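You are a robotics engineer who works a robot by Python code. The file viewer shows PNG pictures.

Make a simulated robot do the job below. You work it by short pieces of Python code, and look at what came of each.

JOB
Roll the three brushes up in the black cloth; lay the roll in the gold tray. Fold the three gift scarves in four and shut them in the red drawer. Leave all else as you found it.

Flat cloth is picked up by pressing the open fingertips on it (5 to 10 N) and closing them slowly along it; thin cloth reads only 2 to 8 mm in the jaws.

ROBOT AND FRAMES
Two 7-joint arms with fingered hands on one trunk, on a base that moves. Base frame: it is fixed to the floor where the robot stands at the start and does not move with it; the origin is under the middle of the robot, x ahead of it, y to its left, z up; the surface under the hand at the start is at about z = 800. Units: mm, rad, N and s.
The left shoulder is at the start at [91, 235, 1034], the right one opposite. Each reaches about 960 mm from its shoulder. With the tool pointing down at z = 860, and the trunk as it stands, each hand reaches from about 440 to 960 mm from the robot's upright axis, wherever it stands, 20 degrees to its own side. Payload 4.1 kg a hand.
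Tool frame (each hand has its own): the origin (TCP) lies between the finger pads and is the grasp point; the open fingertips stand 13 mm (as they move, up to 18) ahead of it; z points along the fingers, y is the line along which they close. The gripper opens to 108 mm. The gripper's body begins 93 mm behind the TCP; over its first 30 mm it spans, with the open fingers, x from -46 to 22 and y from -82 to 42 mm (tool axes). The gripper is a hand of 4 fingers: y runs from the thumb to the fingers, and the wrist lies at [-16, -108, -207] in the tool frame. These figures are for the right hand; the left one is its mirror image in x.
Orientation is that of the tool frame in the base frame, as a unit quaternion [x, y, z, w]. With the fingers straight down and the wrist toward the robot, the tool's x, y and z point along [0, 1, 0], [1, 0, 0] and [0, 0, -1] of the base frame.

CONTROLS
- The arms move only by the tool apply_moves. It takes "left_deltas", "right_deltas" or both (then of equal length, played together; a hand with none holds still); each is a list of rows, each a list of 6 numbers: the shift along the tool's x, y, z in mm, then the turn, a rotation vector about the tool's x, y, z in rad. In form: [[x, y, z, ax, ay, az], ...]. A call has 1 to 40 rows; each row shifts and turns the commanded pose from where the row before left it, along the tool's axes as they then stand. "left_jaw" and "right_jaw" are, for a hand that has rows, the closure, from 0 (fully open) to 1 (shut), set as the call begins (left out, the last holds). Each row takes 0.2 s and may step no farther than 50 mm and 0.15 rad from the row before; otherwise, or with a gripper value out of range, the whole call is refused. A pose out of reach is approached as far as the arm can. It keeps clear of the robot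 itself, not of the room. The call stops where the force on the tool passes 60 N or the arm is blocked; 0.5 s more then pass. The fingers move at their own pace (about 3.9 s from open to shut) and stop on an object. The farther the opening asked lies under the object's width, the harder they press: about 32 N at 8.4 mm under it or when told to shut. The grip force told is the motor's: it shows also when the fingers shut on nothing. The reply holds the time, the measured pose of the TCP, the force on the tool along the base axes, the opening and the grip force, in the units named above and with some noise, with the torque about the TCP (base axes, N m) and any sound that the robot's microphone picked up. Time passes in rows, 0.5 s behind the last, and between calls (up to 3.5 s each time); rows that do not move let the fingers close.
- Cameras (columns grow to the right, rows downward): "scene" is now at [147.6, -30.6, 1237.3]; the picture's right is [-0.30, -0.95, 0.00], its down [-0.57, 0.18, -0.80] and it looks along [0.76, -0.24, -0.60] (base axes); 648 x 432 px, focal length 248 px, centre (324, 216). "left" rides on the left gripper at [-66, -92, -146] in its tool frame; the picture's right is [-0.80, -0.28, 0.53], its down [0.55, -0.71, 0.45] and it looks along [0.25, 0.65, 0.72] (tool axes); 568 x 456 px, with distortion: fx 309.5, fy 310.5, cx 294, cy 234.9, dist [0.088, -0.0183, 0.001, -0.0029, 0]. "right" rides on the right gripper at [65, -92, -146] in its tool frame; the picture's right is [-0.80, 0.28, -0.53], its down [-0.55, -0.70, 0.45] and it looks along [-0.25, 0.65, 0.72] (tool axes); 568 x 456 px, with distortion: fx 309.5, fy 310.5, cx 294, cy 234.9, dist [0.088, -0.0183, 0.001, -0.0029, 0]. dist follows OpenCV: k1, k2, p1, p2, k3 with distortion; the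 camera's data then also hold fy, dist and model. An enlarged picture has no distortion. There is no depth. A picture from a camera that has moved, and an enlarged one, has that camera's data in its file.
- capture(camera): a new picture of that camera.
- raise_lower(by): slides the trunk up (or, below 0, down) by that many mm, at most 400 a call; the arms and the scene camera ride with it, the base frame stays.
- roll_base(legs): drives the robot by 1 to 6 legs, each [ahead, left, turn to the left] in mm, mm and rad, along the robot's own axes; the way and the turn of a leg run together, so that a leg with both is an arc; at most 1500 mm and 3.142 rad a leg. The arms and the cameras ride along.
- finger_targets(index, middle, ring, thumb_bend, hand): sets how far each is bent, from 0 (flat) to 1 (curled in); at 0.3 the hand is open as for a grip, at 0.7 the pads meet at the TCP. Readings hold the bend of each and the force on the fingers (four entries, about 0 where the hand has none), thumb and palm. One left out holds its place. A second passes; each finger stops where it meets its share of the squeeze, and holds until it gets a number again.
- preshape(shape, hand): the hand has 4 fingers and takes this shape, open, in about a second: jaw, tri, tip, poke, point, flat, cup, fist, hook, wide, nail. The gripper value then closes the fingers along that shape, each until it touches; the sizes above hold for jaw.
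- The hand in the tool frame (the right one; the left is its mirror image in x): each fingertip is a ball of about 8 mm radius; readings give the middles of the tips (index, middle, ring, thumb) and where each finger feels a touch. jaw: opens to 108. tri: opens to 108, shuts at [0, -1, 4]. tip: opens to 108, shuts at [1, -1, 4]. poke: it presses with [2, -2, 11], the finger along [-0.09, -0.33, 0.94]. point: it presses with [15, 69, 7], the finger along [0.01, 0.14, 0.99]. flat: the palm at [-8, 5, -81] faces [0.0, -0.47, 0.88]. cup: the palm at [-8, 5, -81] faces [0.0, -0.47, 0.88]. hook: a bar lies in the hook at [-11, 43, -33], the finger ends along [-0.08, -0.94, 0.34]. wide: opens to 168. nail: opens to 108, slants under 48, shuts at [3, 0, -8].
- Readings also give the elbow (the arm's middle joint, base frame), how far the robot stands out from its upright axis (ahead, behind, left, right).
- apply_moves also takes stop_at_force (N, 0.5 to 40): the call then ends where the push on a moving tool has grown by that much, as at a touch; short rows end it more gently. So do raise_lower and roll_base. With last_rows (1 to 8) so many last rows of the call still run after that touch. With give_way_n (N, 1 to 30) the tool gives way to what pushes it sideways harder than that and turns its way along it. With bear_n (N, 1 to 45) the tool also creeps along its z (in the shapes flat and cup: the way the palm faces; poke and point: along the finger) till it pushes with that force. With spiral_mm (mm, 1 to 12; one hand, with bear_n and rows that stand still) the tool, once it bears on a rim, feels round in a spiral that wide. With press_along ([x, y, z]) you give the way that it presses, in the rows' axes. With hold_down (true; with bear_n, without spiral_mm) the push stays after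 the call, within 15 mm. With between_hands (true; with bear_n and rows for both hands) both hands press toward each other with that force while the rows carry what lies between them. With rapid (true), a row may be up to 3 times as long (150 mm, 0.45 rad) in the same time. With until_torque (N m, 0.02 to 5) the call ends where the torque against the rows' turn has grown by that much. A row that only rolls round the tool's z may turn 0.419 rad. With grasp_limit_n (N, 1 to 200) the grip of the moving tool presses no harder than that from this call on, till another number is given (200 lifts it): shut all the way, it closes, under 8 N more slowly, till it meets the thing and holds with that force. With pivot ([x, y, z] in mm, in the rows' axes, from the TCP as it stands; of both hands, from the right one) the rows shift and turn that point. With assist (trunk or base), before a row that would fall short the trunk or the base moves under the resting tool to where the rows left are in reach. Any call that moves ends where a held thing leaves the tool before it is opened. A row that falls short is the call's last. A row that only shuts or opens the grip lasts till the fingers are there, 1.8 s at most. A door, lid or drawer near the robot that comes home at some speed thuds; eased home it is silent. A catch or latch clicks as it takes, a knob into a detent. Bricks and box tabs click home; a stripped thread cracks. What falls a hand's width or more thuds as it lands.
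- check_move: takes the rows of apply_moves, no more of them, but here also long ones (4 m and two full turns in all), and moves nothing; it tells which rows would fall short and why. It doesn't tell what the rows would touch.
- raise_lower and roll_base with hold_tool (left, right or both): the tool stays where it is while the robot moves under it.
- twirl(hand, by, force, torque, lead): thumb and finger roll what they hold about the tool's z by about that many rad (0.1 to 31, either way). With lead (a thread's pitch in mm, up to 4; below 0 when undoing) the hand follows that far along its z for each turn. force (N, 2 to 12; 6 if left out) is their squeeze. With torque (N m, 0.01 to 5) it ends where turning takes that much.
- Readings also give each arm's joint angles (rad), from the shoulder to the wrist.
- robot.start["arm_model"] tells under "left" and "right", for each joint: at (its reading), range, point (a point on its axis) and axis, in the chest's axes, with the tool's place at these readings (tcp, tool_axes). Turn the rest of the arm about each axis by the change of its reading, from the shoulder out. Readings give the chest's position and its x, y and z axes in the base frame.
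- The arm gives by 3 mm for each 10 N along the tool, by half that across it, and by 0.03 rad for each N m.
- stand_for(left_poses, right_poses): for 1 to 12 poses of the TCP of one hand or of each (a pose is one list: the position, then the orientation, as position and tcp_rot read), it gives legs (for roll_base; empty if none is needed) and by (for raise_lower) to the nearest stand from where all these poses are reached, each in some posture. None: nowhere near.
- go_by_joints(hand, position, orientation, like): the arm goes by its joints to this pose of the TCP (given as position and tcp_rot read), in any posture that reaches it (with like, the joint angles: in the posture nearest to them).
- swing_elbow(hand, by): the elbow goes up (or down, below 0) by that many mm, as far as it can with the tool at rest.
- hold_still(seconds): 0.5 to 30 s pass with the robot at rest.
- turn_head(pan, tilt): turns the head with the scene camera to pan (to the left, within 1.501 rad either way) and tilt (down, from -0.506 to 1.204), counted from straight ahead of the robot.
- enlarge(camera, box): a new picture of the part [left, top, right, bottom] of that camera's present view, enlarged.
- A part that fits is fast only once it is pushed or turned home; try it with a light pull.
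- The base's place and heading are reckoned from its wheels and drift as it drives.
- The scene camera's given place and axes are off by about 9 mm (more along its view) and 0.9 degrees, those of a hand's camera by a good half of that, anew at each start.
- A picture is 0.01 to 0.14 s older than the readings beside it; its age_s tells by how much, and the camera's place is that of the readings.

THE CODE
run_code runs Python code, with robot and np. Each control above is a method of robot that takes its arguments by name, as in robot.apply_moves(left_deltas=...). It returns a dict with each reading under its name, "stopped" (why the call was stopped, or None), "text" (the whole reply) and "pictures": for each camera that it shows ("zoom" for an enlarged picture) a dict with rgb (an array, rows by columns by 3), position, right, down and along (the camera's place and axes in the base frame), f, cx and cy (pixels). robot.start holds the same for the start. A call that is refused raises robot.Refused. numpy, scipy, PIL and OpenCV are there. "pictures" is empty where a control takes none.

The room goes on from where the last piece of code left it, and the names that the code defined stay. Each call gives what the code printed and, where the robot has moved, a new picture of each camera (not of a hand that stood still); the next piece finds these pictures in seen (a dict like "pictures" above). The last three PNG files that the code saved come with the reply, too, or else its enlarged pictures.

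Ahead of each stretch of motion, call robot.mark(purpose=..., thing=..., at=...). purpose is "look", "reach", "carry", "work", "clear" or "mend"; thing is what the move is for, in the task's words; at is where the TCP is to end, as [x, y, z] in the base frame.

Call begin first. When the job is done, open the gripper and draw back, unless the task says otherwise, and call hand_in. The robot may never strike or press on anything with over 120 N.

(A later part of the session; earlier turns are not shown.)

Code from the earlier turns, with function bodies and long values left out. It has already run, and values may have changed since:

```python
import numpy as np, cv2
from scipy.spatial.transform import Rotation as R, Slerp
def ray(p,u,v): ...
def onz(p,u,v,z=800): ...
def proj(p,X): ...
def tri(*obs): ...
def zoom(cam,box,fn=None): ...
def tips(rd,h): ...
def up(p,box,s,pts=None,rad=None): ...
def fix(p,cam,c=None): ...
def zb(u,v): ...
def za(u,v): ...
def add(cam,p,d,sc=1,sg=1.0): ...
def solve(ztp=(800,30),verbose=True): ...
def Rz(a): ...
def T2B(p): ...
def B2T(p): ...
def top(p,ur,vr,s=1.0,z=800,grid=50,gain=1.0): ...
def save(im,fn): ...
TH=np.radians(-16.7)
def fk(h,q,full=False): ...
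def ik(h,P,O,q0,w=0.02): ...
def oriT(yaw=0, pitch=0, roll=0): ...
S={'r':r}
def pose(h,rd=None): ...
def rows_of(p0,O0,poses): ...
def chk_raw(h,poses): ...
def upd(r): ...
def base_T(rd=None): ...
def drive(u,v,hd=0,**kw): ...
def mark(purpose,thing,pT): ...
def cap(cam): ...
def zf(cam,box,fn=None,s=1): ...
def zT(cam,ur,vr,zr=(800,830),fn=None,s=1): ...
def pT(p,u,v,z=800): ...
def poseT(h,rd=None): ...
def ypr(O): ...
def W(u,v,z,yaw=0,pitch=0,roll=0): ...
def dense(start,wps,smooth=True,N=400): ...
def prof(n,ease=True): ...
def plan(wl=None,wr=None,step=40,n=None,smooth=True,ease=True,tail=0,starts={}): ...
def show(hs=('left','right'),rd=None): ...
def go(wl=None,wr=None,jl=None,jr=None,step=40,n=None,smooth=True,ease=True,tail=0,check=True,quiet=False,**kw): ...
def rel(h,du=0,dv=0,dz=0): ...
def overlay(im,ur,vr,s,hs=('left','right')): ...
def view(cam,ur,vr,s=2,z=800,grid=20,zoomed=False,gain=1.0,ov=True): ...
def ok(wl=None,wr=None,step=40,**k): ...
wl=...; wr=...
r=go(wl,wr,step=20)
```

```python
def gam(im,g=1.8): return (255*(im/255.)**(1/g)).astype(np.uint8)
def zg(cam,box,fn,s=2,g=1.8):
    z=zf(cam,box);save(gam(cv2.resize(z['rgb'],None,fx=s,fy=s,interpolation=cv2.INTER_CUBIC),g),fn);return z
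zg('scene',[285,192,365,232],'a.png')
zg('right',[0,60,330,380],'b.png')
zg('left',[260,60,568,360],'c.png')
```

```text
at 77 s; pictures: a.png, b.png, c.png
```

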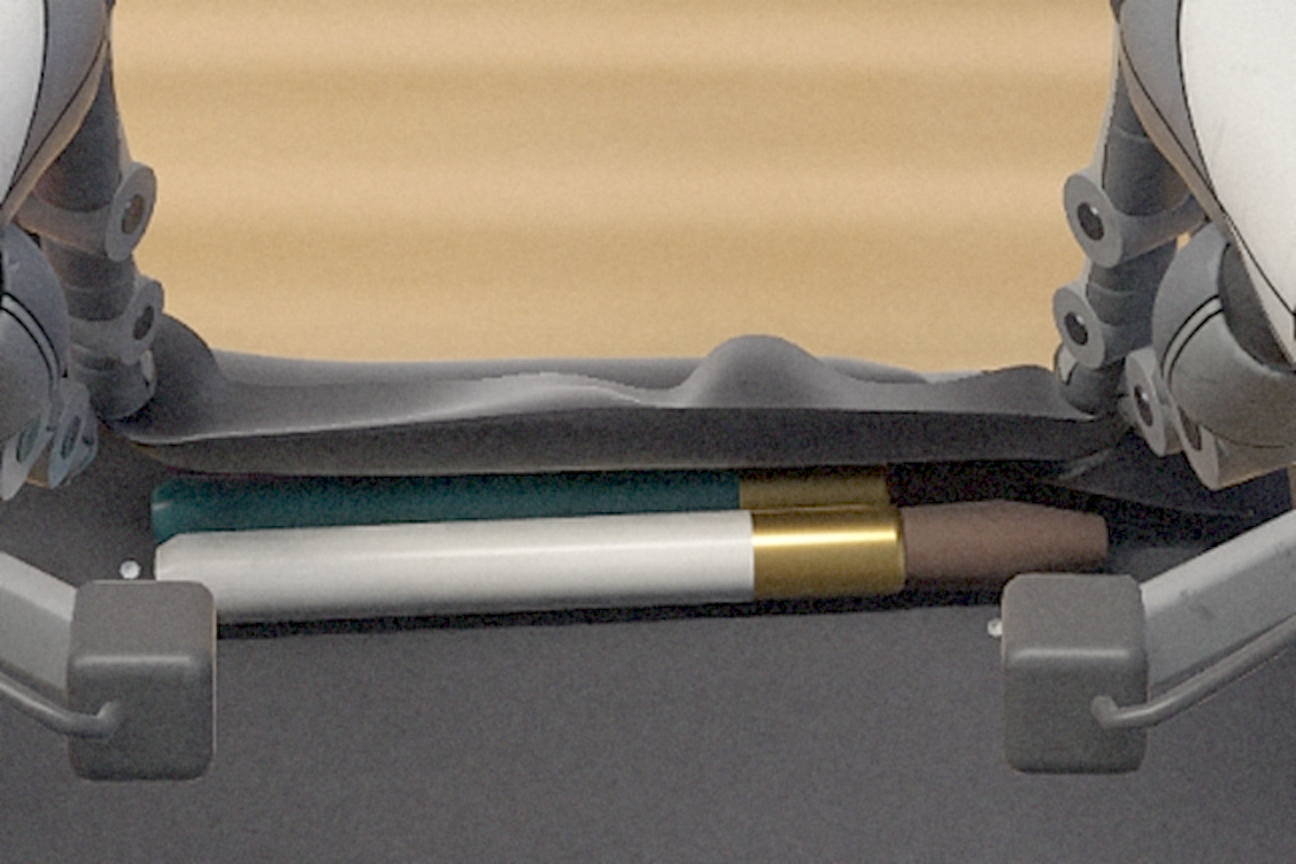

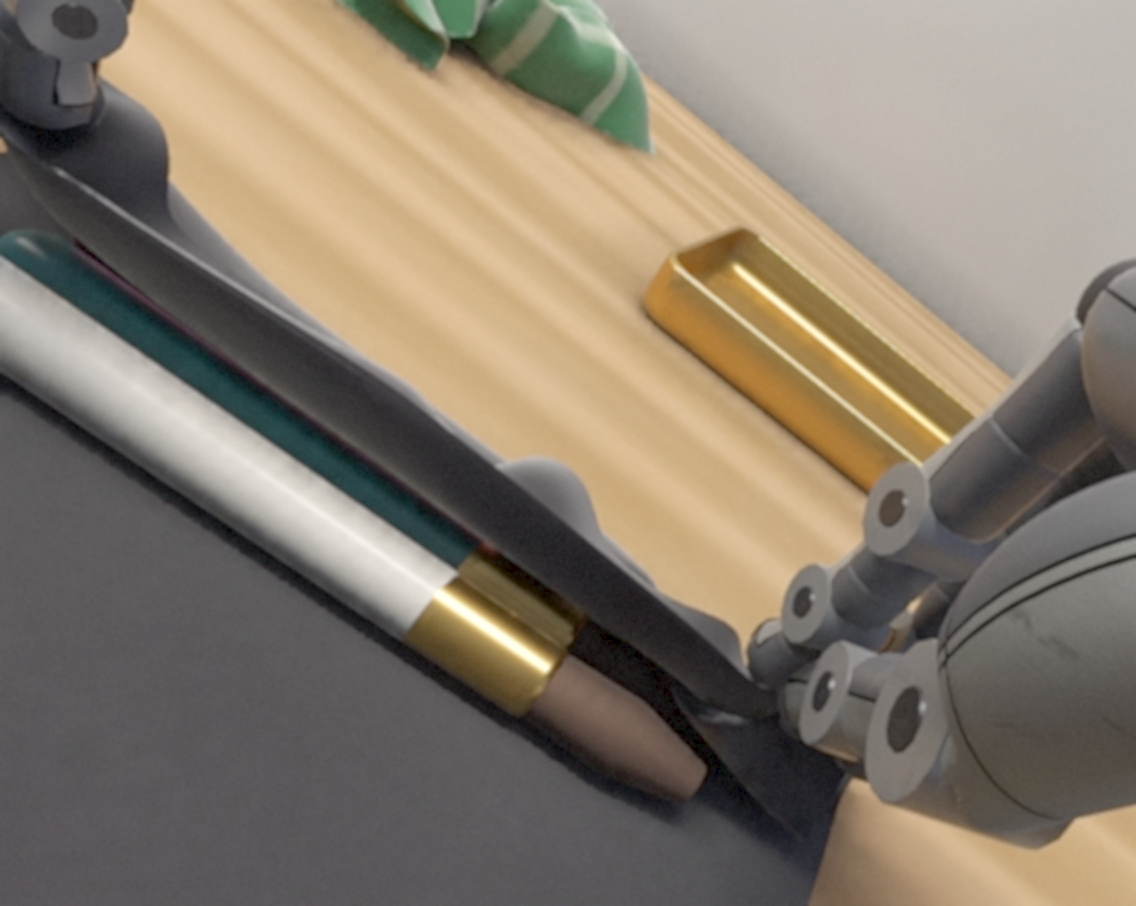

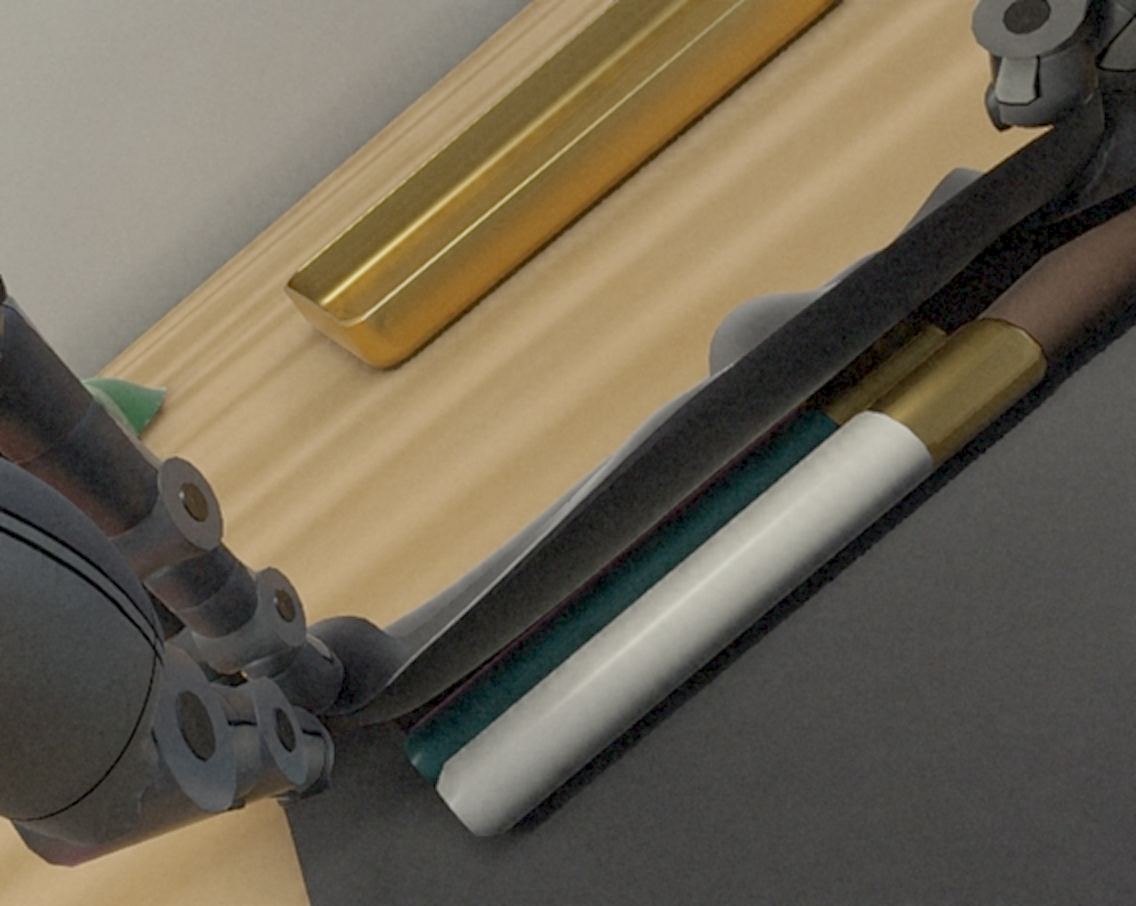

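```python
mark('work','black cloth',[646,92,826])
r=go([W(650,290,836,-10,22),W(643,290,826,-10,22)],[W(653,92,836,10,22),W(646,92,826,10,22)],step=10)
zg('scene',[285,192,365,232],'a.png')
zg('left',[260,60,568,360],'b.png')
```

```text
left [642.9 288.7 825. ] ypr [-10.2  21.7  -0.2] F [ 0.3 -4.6  0.5] gap 0.0 grip 24.8 ff [0.1, 0.1, 0.0, 0.0, 0.0, 0.0] tipz [822.2 821.2 824.5 817.8]
right [645.5  92.2 826.6] ypr [10.  22.3  0.3] F [-3.5  2.9  3.9] gap 0.0 grip 24.8 ff [0.0, 0.0, 0.0, 0.2, 0.0, 0.0] tipz [823.2 824.6 826.8 826.5]
at 80 s; pictures: scene, right, left, a.png, b.png
```

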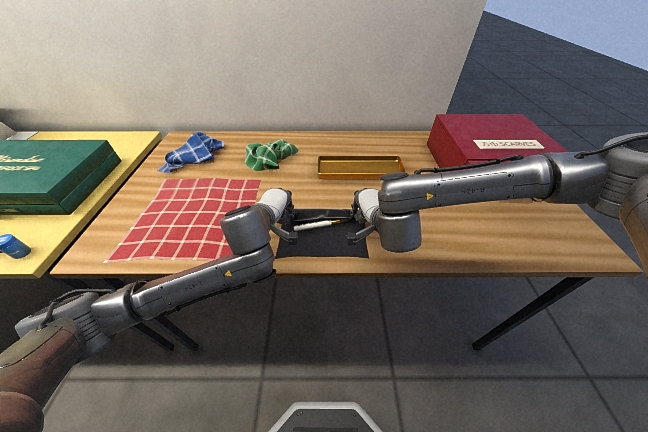

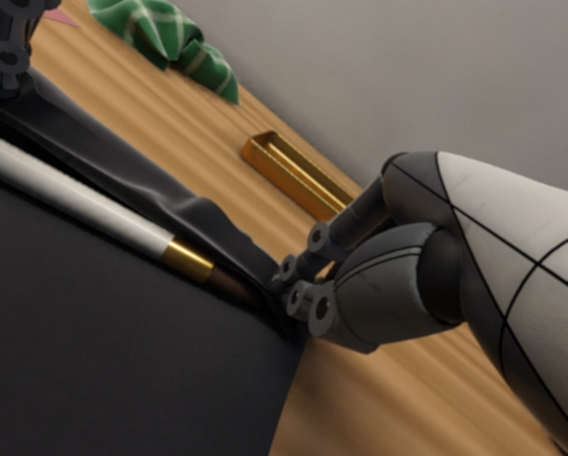

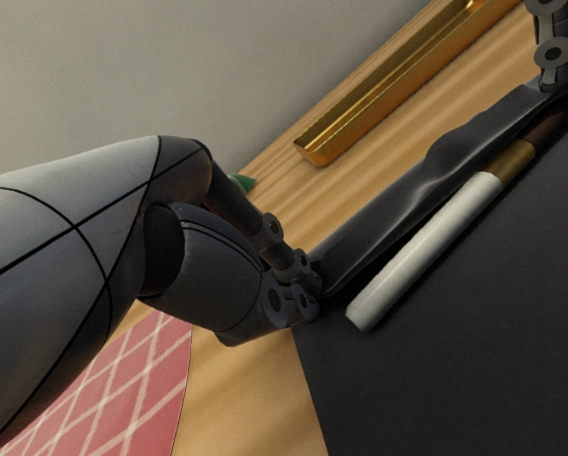

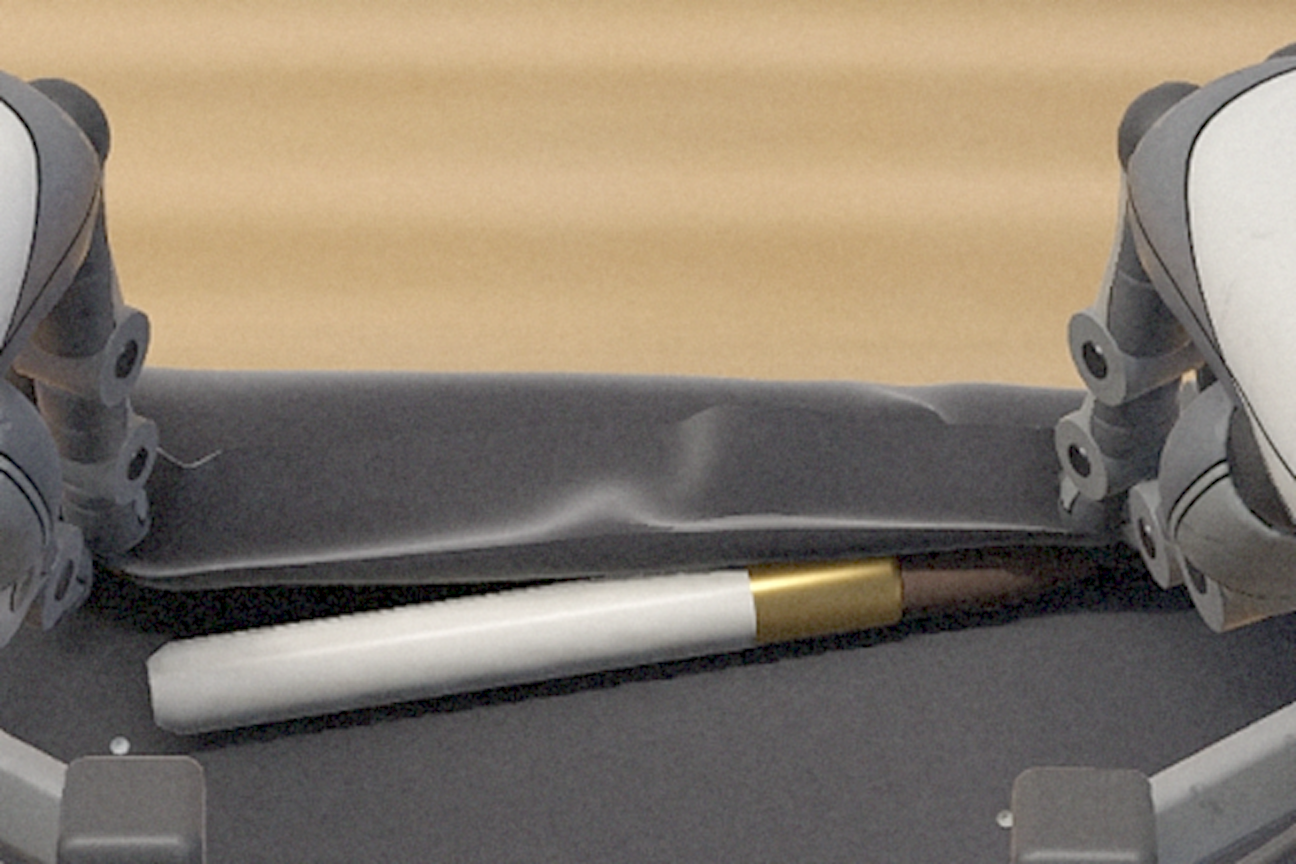

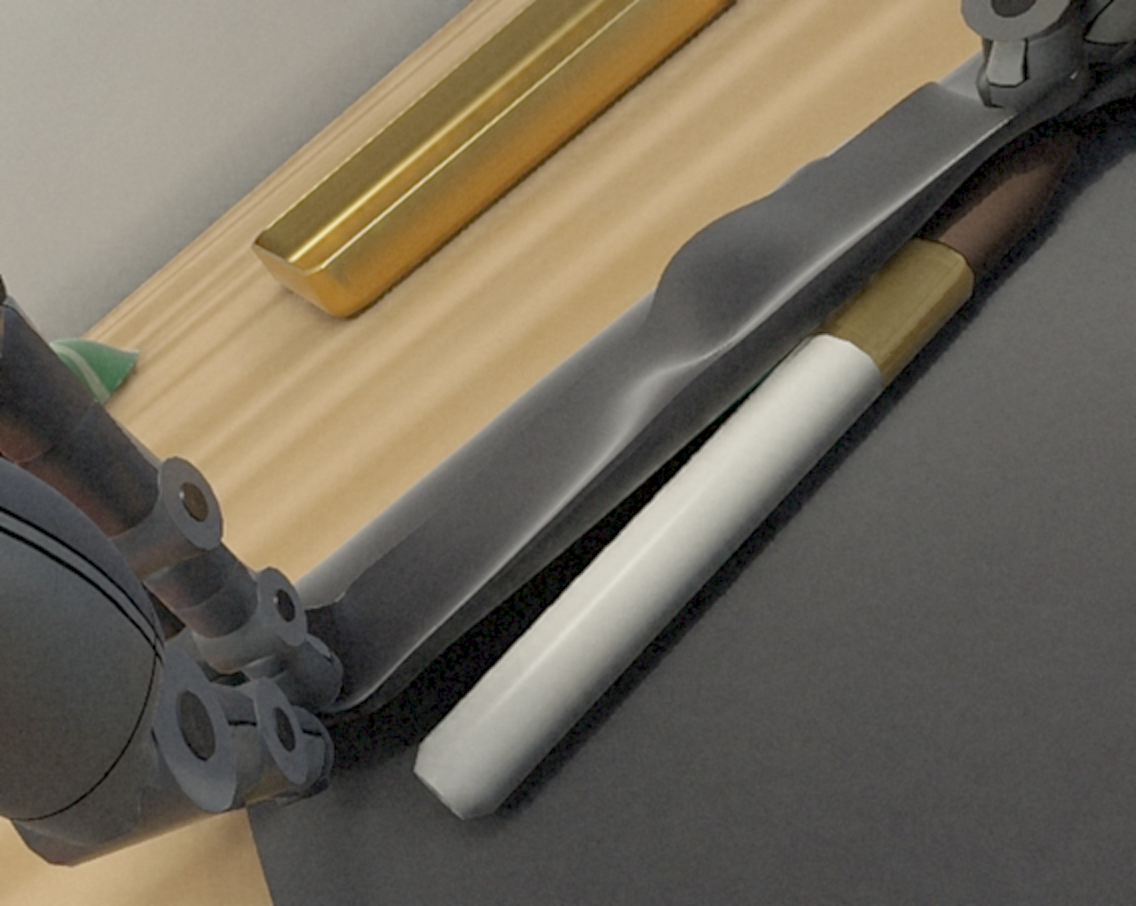

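```python
save(view('scene',(490,760),(30,350),3,812,20,True,gain=1.7),'a.png')
save(np.hstack([view('left',(540,760),(100,330),2.6,812,gain=1.7),view('right',(540,760),(50,290),2.6,812,gain=1.7)]),'b.png')
print(S['r']['right_joint angles'],S['r']['right_elbow'])
```

```text
[1.304, 0.883, -1.501, 2.072, -2.868, 1.204, -1.471] [346.0, -371.0, 1126.0]
at 82 s; pictures: a.png, b.png
```

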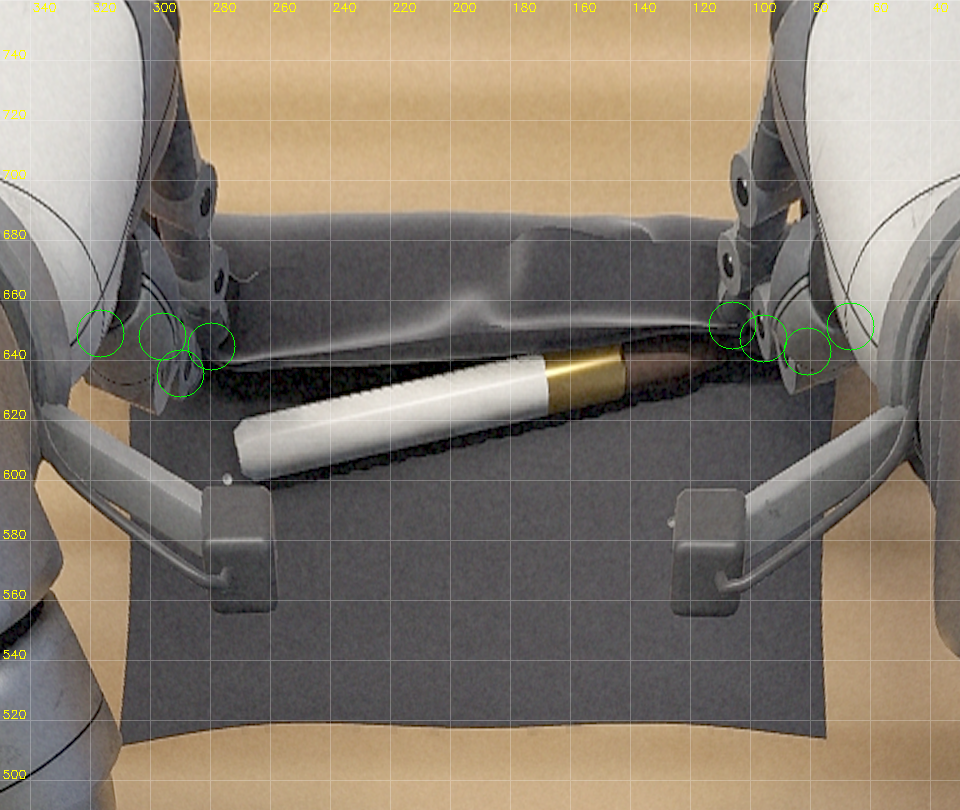

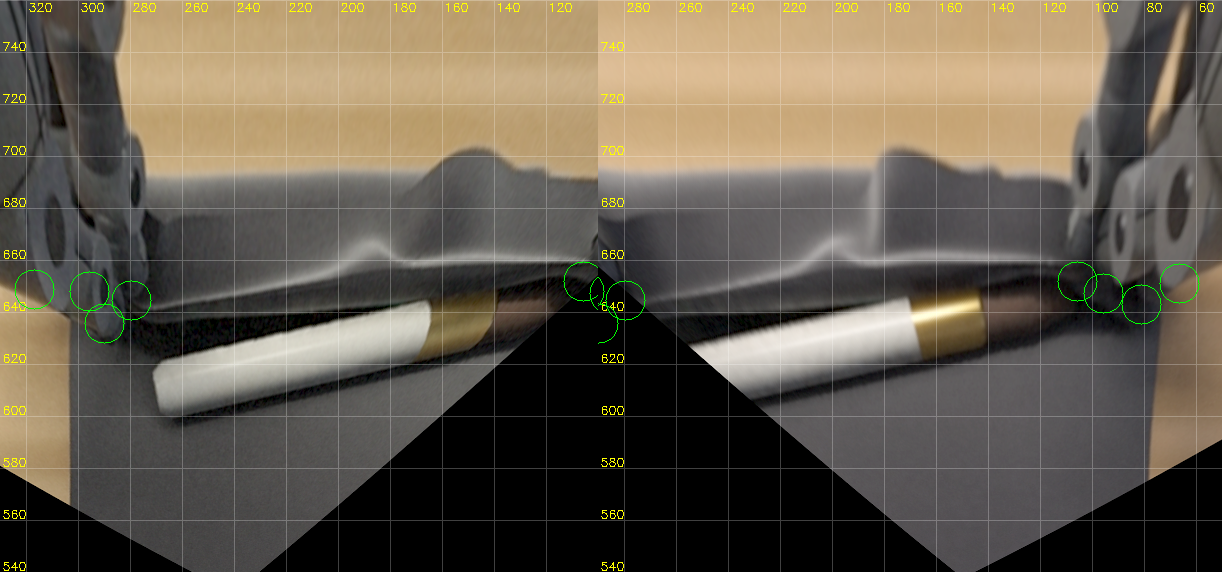

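```python
mark('clear','black cloth',[620,85,870])
go([W(626,293,825,-10,12)],[W(629,88,826,10,12)],jl=.74,jr=.74,n=6,ease=False)
r=go([W(615,300,845,-10,4),W(630,320,880,-10,0)],[W(618,82,845,10,4),W(630,60,880,6,0)],step=25)
zg('scene',[275,192,375,250],'a.png')
zg('left',[260,60,568,400],'b.png')
```

```text
left [626.8 294.5 824.8] ypr [-9.9 12.3  0.2] F [ 0.1  0.  -0.3] gap 29.7 grip 0.1 ff [0.0, 0.1, 0.0, 0.0, 0.1, 0.1] tipz [825.8 825.1 829.5 817.4]
right [630.   87.2 825.4] ypr [10.1 11.9 -0.6] F [-1.7 -1.8 -0.8] gap 29.3 grip 0.1 ff [0.1, 0.0, 0.0, 0.0, 0.0, 0.1] tipz [826.  826.6 830.2 817.6]
left [630.  320.4 879.6] ypr [-10.   -0.3  -0.2] F [ 1.3 -1.  -0.8] gap 29.7 grip 0.1 ff [0.1, 0.0, 0.0, 0.0, 0.1, 0.1] tipz [875.6 875.1 879.5 877. ]
right [630.4  59.9 880.2] ypr [ 6.2 -0.1  0.4] F [-1.9 -2.8  0.1] gap 29.3 grip 0.0 ff [0.1, 0.0, 0.0, 0.0, 0.1, 0.0] tipz [876.2 876.5 879.9 876.9]
at 85 s; pictures: scene, right, left, a.png, b.png
```

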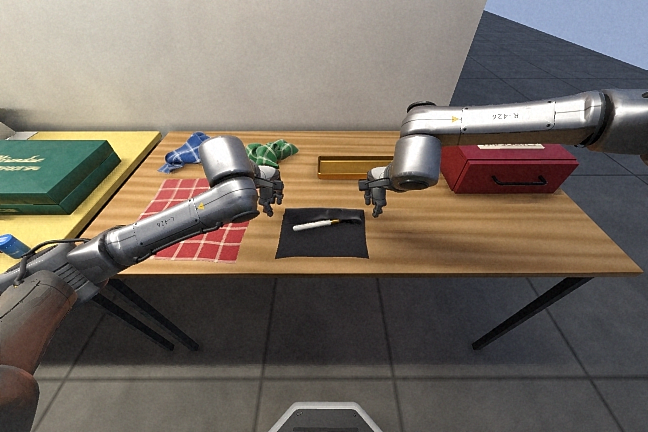

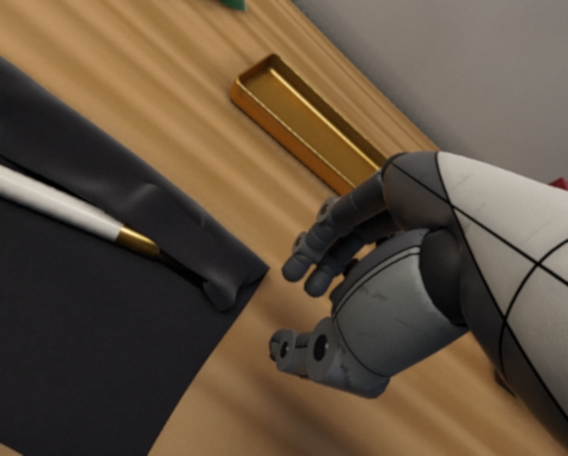

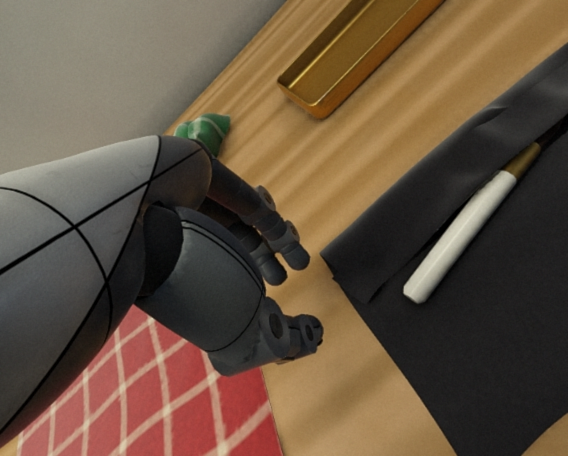

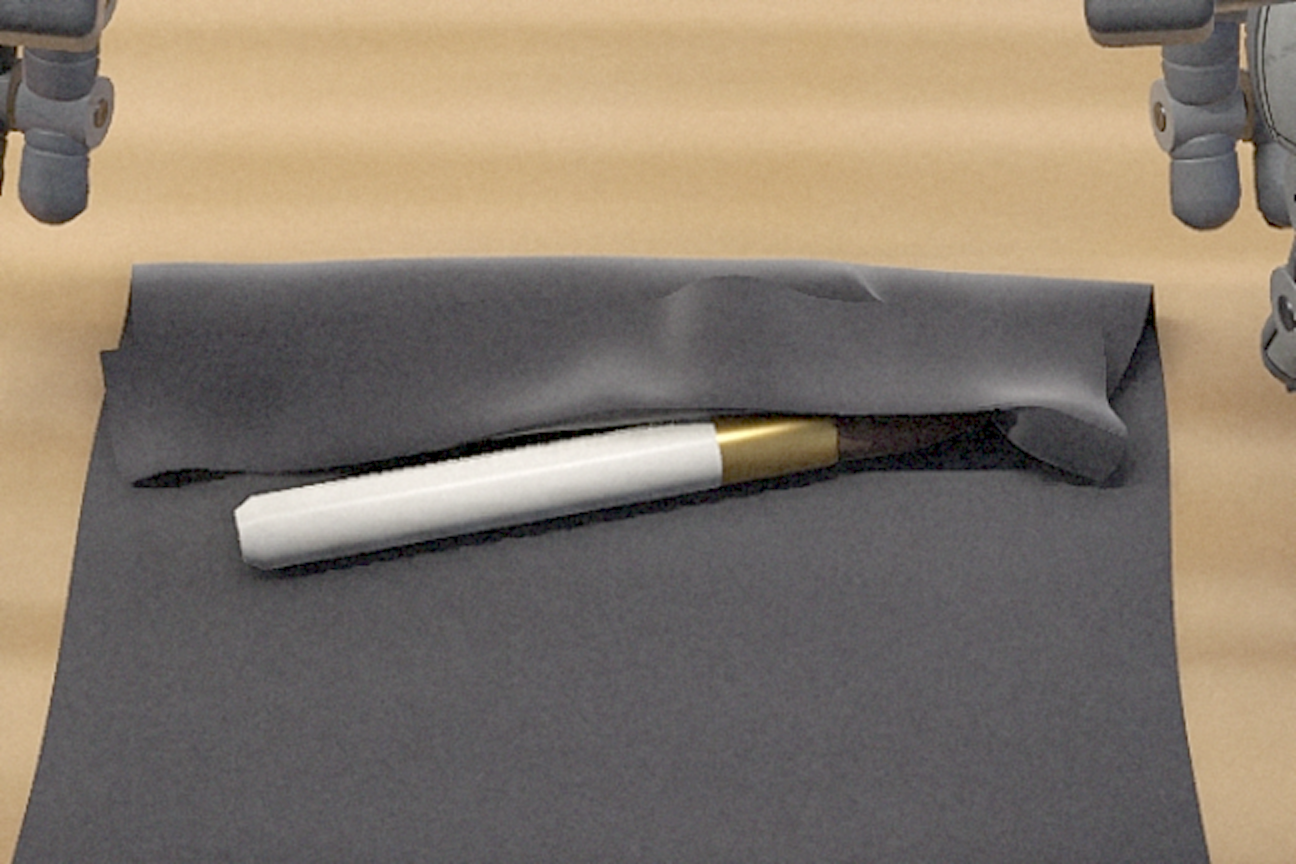

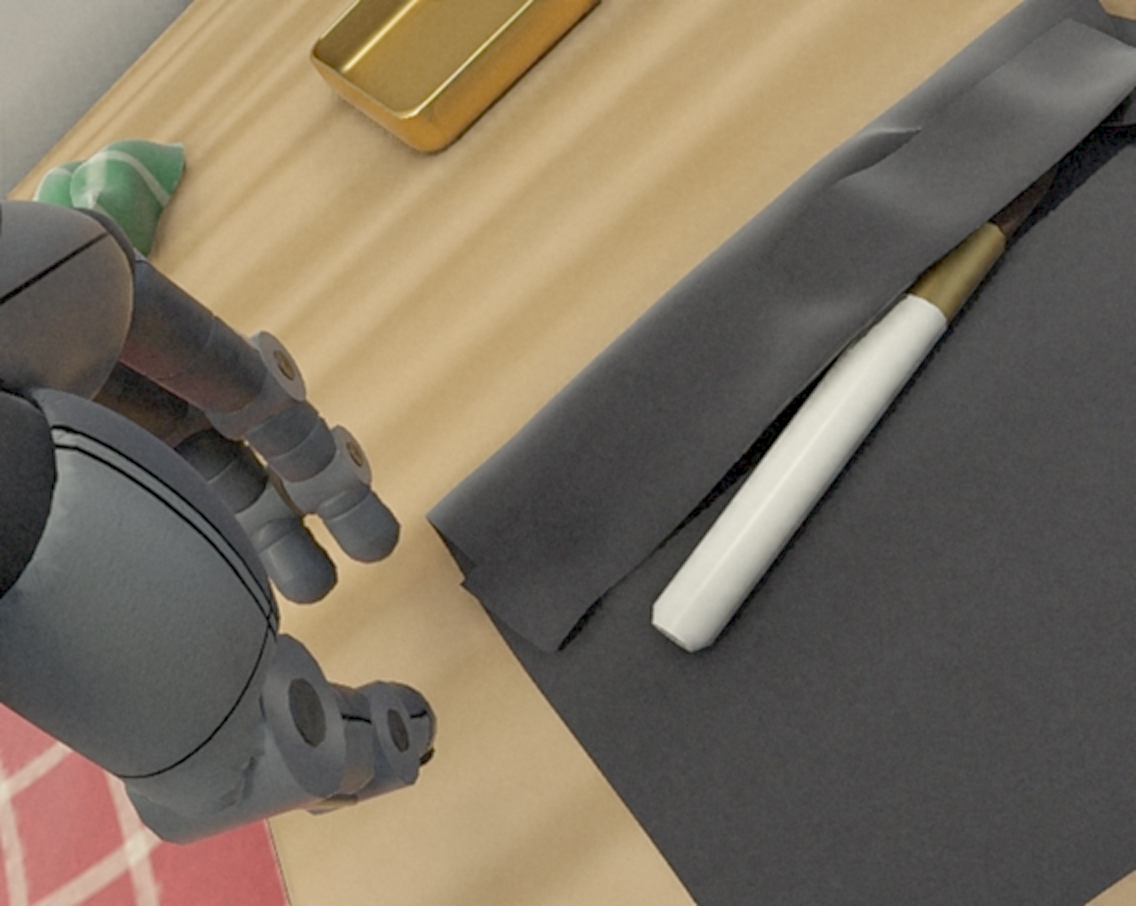

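```python
def enh(im,lo=None,hi=None):
    g=im.astype(np.float32);m=g.mean(2)
    d=m[m<np.percentile(m,45)+25];lo=np.percentile(d,1) if lo is None else lo;hi=np.percentile(d,99.5)+10 if hi is None else hi
    return np.clip((g-lo)/(hi-lo)*255,0,255).astype(np.uint8)
def avgzoom(cam,box,n=6):
    zs=[zf(cam,box) for i in range(n)];z=dict(zs[0]);z['rgb']=np.mean([q['rgb'] for q in zs],0).astype(np.uint8);return z
za_=avgzoom('scene',[278,195,372,240]);zr_=avgzoom('right',[0,50,290,330]);zl_=avgzoom('left',[300,40,568,330])
for z_,fn,lo,hi in [(za_,'a.png',15,90),(zr_,'b.png',15,90),(zl_,'c.png',8,65)]:
    save(enh(cv2.resize(z_['rgb'],None,fx=2,fy=2,interpolation=cv2.INTER_CUBIC),lo,hi),fn)
```

```text
at 85 s; pictures: a.png, b.png, c.png
```

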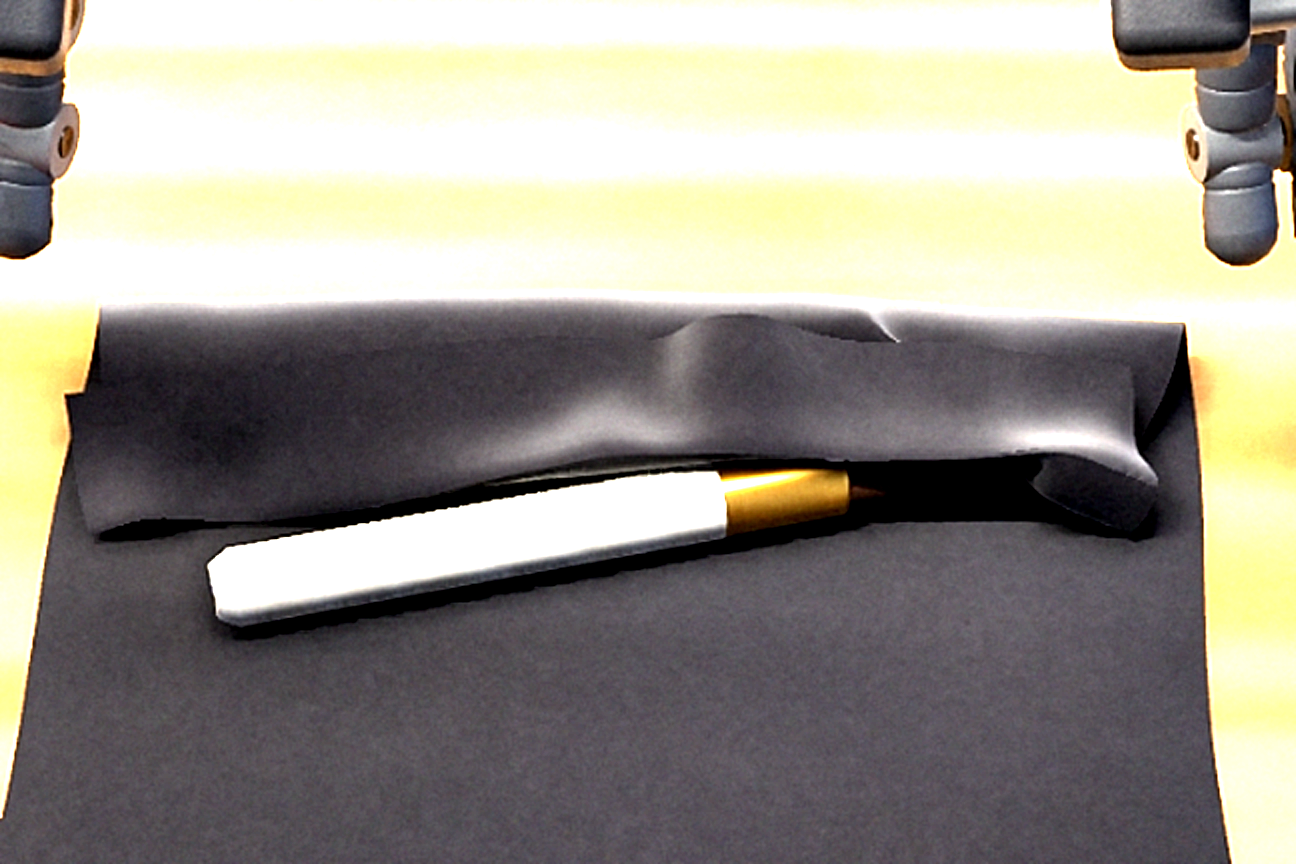

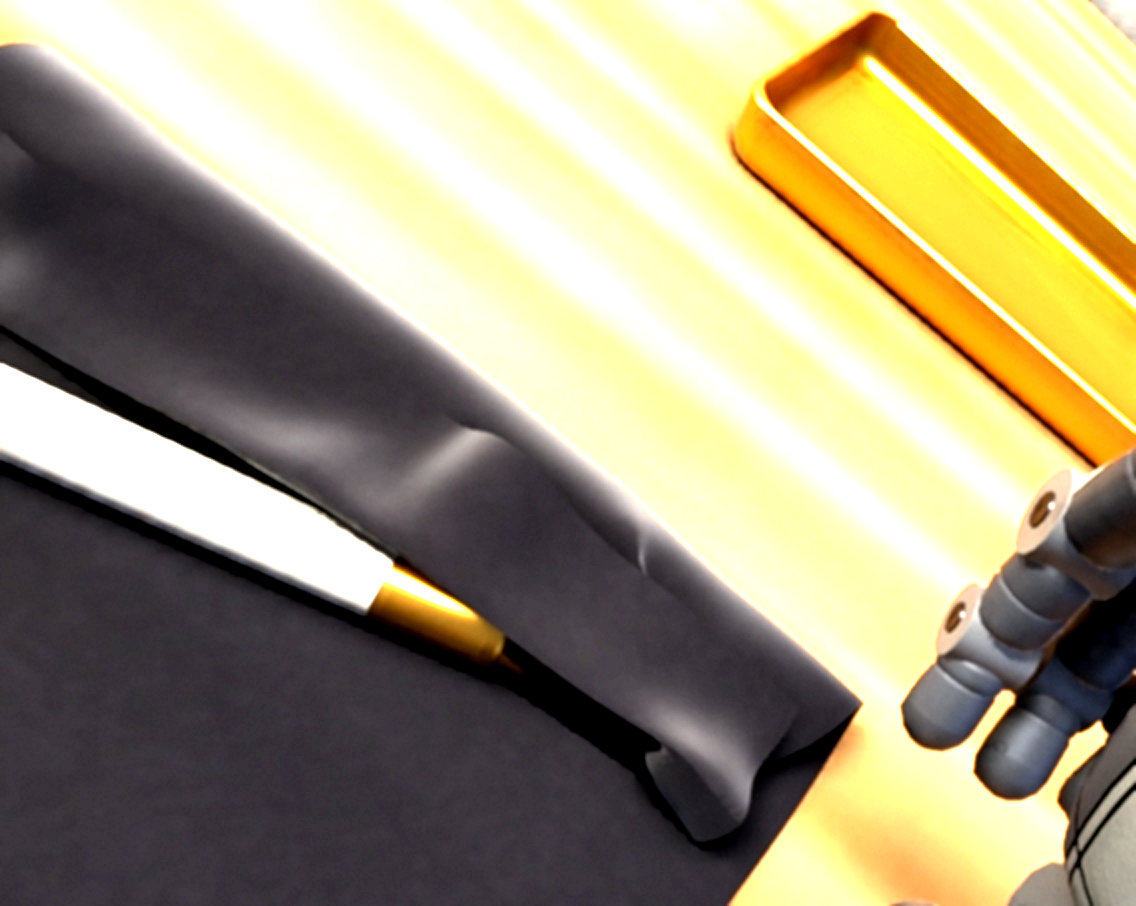

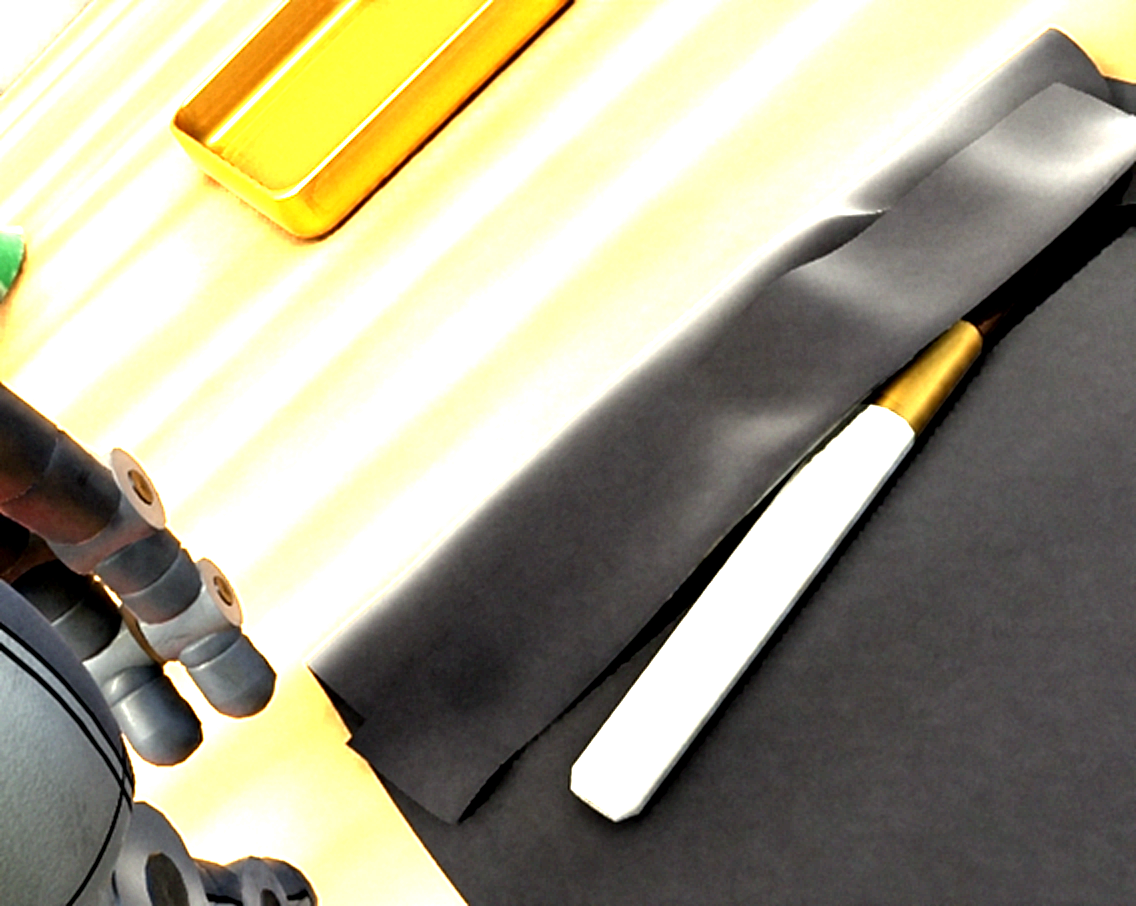

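```python
def triT(*obs,sc=2):
    Xx,e=tri(*[(p,u/sc,v/sc) for p,u,v in obs]);return np.round(B2T(Xx),1),e
print('hem L corner',triT((za_,65,395),(zl_,347,742)))
print('hem R corner',triT((za_,1131,368),(zr_,800,707),(zl_,1056,82)))
print('crease on flap',triT((za_,898,341),(zr_,646,572),(zl_,886,211)))
print('bump top',triT((za_,738,316),(zr_,487,431),(zl_,785,275)))
print('fold L corner',triT((za_,97,538),(zl_,457,822)))
print('loop L top',triT((za_,101,308),(zl_,310,667)))
print('loop R top',triT((za_,1184,324),(zr_,861,703)))
print('fold R',triT((za_,1145,535),(zr_,705,843)))
print('white ferrule',triT((za_,725,505),(zr_,383,587),(zl_,897,415)))
save(np.vstack([enh(top(za_,(590,720),(50,330),4,822,20),15,100)]),'a.png')
```

```text
hem L corner (array([663.7, 307.6, 811.8]), [0.8, 0.8])
hem R corner (array([673.2,  82.4, 812.6]), [1.1, 0.9, 0.5])
crease on flap (array([671.4, 132. , 821.7]), [0.9, 0.8, 0.4])
bump top (array([657.6, 169.3, 845.9]), [3.4, 2.6, 0.9])
fold L corner (array([634. , 299.1, 800. ]), [0.6, 0.6])
loop L top (array([688.8, 303.1, 812.6]), [0.4, 0.4])
loop R top (array([690.6,  68.6, 806.7]), [0.1, 0.1])
fold R (array([638.6,  81.4, 796.6]), [0.2, 0.2])
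white ferrule (array([634. , 169.2, 813.7]), [1.9, 1.3, 1.2])
at 85 s; pictures: a.png
```

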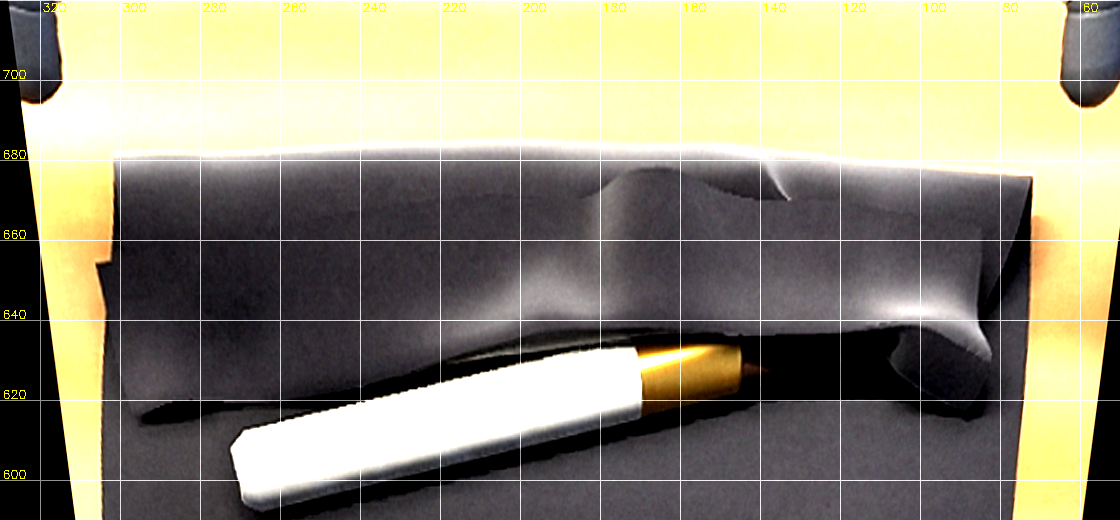

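```python
def chest(rd=None):
    rd=rd or S['r'];return np.array(rd['chest position']),np.array(rd['chest axes']).T
def toChest(w):
    c,A=chest();return A.T@(T2B(w[0])-c),A.T@Rz(TH)@w[1]
def armT(h,q):
    c,A=chest();P,O,pts=fk(h,q,True);return B2T(c+A@P),Rz(TH).T@A@O,B2T(c+pts@A.T)
qR=np.array(S['r']['right_joint angles']);qL=np.array(S['r']['left_joint angles']);print(qR,qL,armT('right',qR)[0])
for w in [W(666,168,835,90),W(640,40,930,70),W(640,40,930,45)]:
    q,e=ik('right',*toChest(w),np.array([0.85,0.95,-0.85,1.9,1.6,-1.15,-0.6]));print(q,e,armT('right',q)[2][3])
q1,e=ik('right',*toChest(W(650,60,930,75)),np.array([0.85,0.95,-0.85,1.9,1.6,-1.15,-0.6]))
for t in np.linspace(0,1,11):
    P,O,pts=armT('right',qR+(q1-qR)*t);print(round(t,1),np.round(P),np.round(O[:,2],2),np.round(pts[5]),np.round(pts[3]))
```

```text
[ 1.499  0.988 -1.499  1.911 -2.157  1.094 -1.803] [ 0.77   0.764 -0.81   2.19   0.593 -1.592  1.056] [627.172  61.265 883.215]
[ 1.062  0.605 -0.945  1.615  1.521 -1.164 -0.526] 0.0011184514786718102 [ 446.714 -189.961 1019.253]
[ 0.986  0.968 -0.786  1.971  1.499 -1.176 -0.131] 0.0015883076299466929 [ 385.543 -310.571 1066.33 ]
[ 0.87   0.899 -0.706  2.105  1.096 -1.303  0.408] 0.0037512240197527234 [ 375.535 -302.614 1021.745]
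0.0 [627.  61. 883.] [ 0.    0.01 -1.  ] [ 521.   32. 1090.] [ 430. -267. 1204.]
0.1 [560. 158. 915.] [-0.28  0.46 -0.85] [ 513.   43. 1114.] [ 430. -269. 1191.]
0.2 [526. 234. 999.] [-0.4   0.81 -0.44] [ 513.   48. 1140.] [ 430. -271. 1177.]
0.3 [ 539.  272. 1104.] [-0.28  0.96  0.06] [ 522.   46. 1166.] [ 429. -273. 1163.]
0.4 [ 596.  264. 1194.] [0.05 0.89 0.46] [ 538.   38. 1187.] [ 427. -275. 1149.]
0.5 [ 678.  222. 1238.] [0.48 0.64 0.59] [ 559.   23. 1201.] [ 425. -278. 1136.]
0.6 [ 756.  163. 1222.] [0.85 0.34 0.41] [ 583.    6. 1204.] [ 422. -280. 1122.]
0.7 [ 801.  108. 1154.] [ 1.    0.09 -0.01] [ 605.  -12. 1198.] [ 418. -283. 1108.]
0.8 [ 796.   73. 1063.] [ 0.87 -0.03 -0.5 ] [ 622.  -28. 1182.] [ 414. -285. 1095.]
0.9 [741.  60. 979.] [ 0.5  -0.04 -0.87] [ 634.  -41. 1161.] [ 409. -288. 1081.]
1.0 [650.  60. 930.] [ 0. -0. -1.] [ 638.  -49. 1137.] [ 403. -291. 1068.]
at 85 s; pictures: none, as the robot has not moved
```

```python
mark('mend','black cloth',[666,168,850])
go(None,[W(640,-30,950,10)],quiet=True)
def gj(h,w,like=None):
    kw=dict(hand=h,position=[float(x) for x in T2B(w[0])],orientation=[float(x) for x in R.from_matrix(Rz(TH)@w[1]).as_quat()])
    if like is not None: kw['like']=[float(x) for x in like]
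    r=upd(robot.go_by_joints(**kw));show([h]);print(r[h+'_joint angles']);return r
w=W(660,70,940,80)
q1,e=ik('right',*toChest(w),np.array([0.9,0.85,-0.8,1.9,1.6,-1.15,-0.5]));print(q1,e)
r=gj('right',w,q1)
print(r['text'][-500:])
```

```text
[ 1.069  0.86  -0.787  1.817  1.607 -1.254 -0.339] 0.0005687676105521503
right [660.2  70.  939.9] ypr [79.9 -0.1  0.2] F [-1.5 -3.2  0.8] gap 29.3 grip 0.0 ff [0.0, 0.0, 0.0, 0.0, 0.0, 0.0] tipz [935.9 936.2 939.7 936.6]
[1.063, 0.86, -0.775, 1.833, 1.6, -1.262, -0.326]
0, 0.0]
right_fingertips: [[7.5, 22.3, 4.0], [-9.2, 22.6, 3.6], [-27.1, 22.4, 0.1], [-0.6, -22.2, 3.3]]
right_joint angles: [1.063, 0.86, -0.775, 1.833, 1.6, -1.262, -0.326]
right_elbow: [319.0, -382.0, 1068.0]
trunk travel left (down, up): [-646.0, 294.0]
robot x, y, heading: [74.7, 164.4, -0.291]
stands out: [690.0, 290.0, 530.0, 540.0]
chest position: [78.0, 165.2, 1139.6]
chest axes: [[0.9576, -0.2882, -0.0043], [0.2882, 0.9576, 0.0002], [0.0041, -0.0014, 1.0]]
head pan, tilt: [0.002, 0.799]
at 91 s; pictures: scene, right
```

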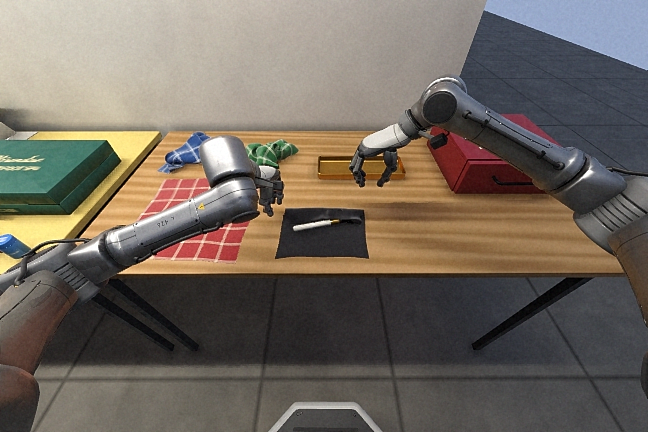

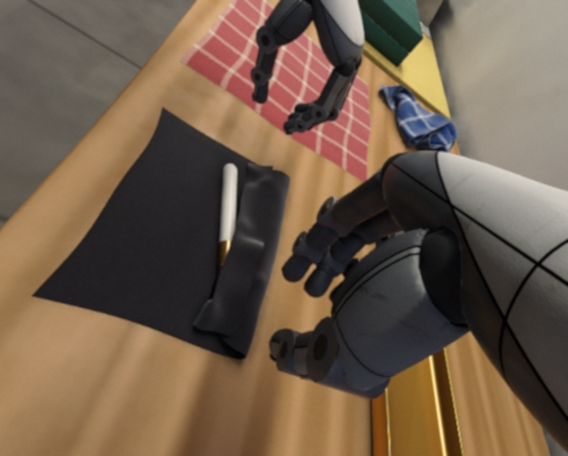

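```python
zr2=avgzoom('right',[150,130,330,370],3)
save(enh(cv2.resize(zr2['rgb'],None,fx=2,fy=2,interpolation=cv2.INTER_CUBIC),15,100),'b.png')
mark('mend','black cloth',[666,168,850])
r=upd(robot.preshape(shape='tip',hand='right'))
r=go(None,[W(664,150,890,88),W(666,168,856,90)],jr=.74,step=22,tail=3)
print(r['right_fingertips'])
zr3=avgzoom('right',[130,170,370,430],3)
save(enh(cv2.resize(zr3['rgb'],None,fx=2,fy=2,interpolation=cv2.INTER_CUBIC),15,100),'a.png')
zs3=avgzoom('scene',[290,180,370,235],3)
save(enh(cv2.resize(zs3['rgb'],None,fx=2,fy=2,interpolation=cv2.INTER_CUBIC),15,100),'c.png')
```

```text
right [665.8 168.3 856. ] ypr [89.9  0.1  0. ] F [-1.7 -2.6 -0.2] gap 29.3 grip 0.1 ff [0.0, 0.0, 0.0, 0.1, 0.0, 0.1] tipz [852.2 907.  914.9 853.5]
[[-0.9, 21.1, 3.8], [-8.8, -3.6, -51.0], [-27.2, -8.1, -58.9], [-1.3, -21.9, 2.5]]
at 95 s; pictures: scene, right, b.png, a.png, c.png
```

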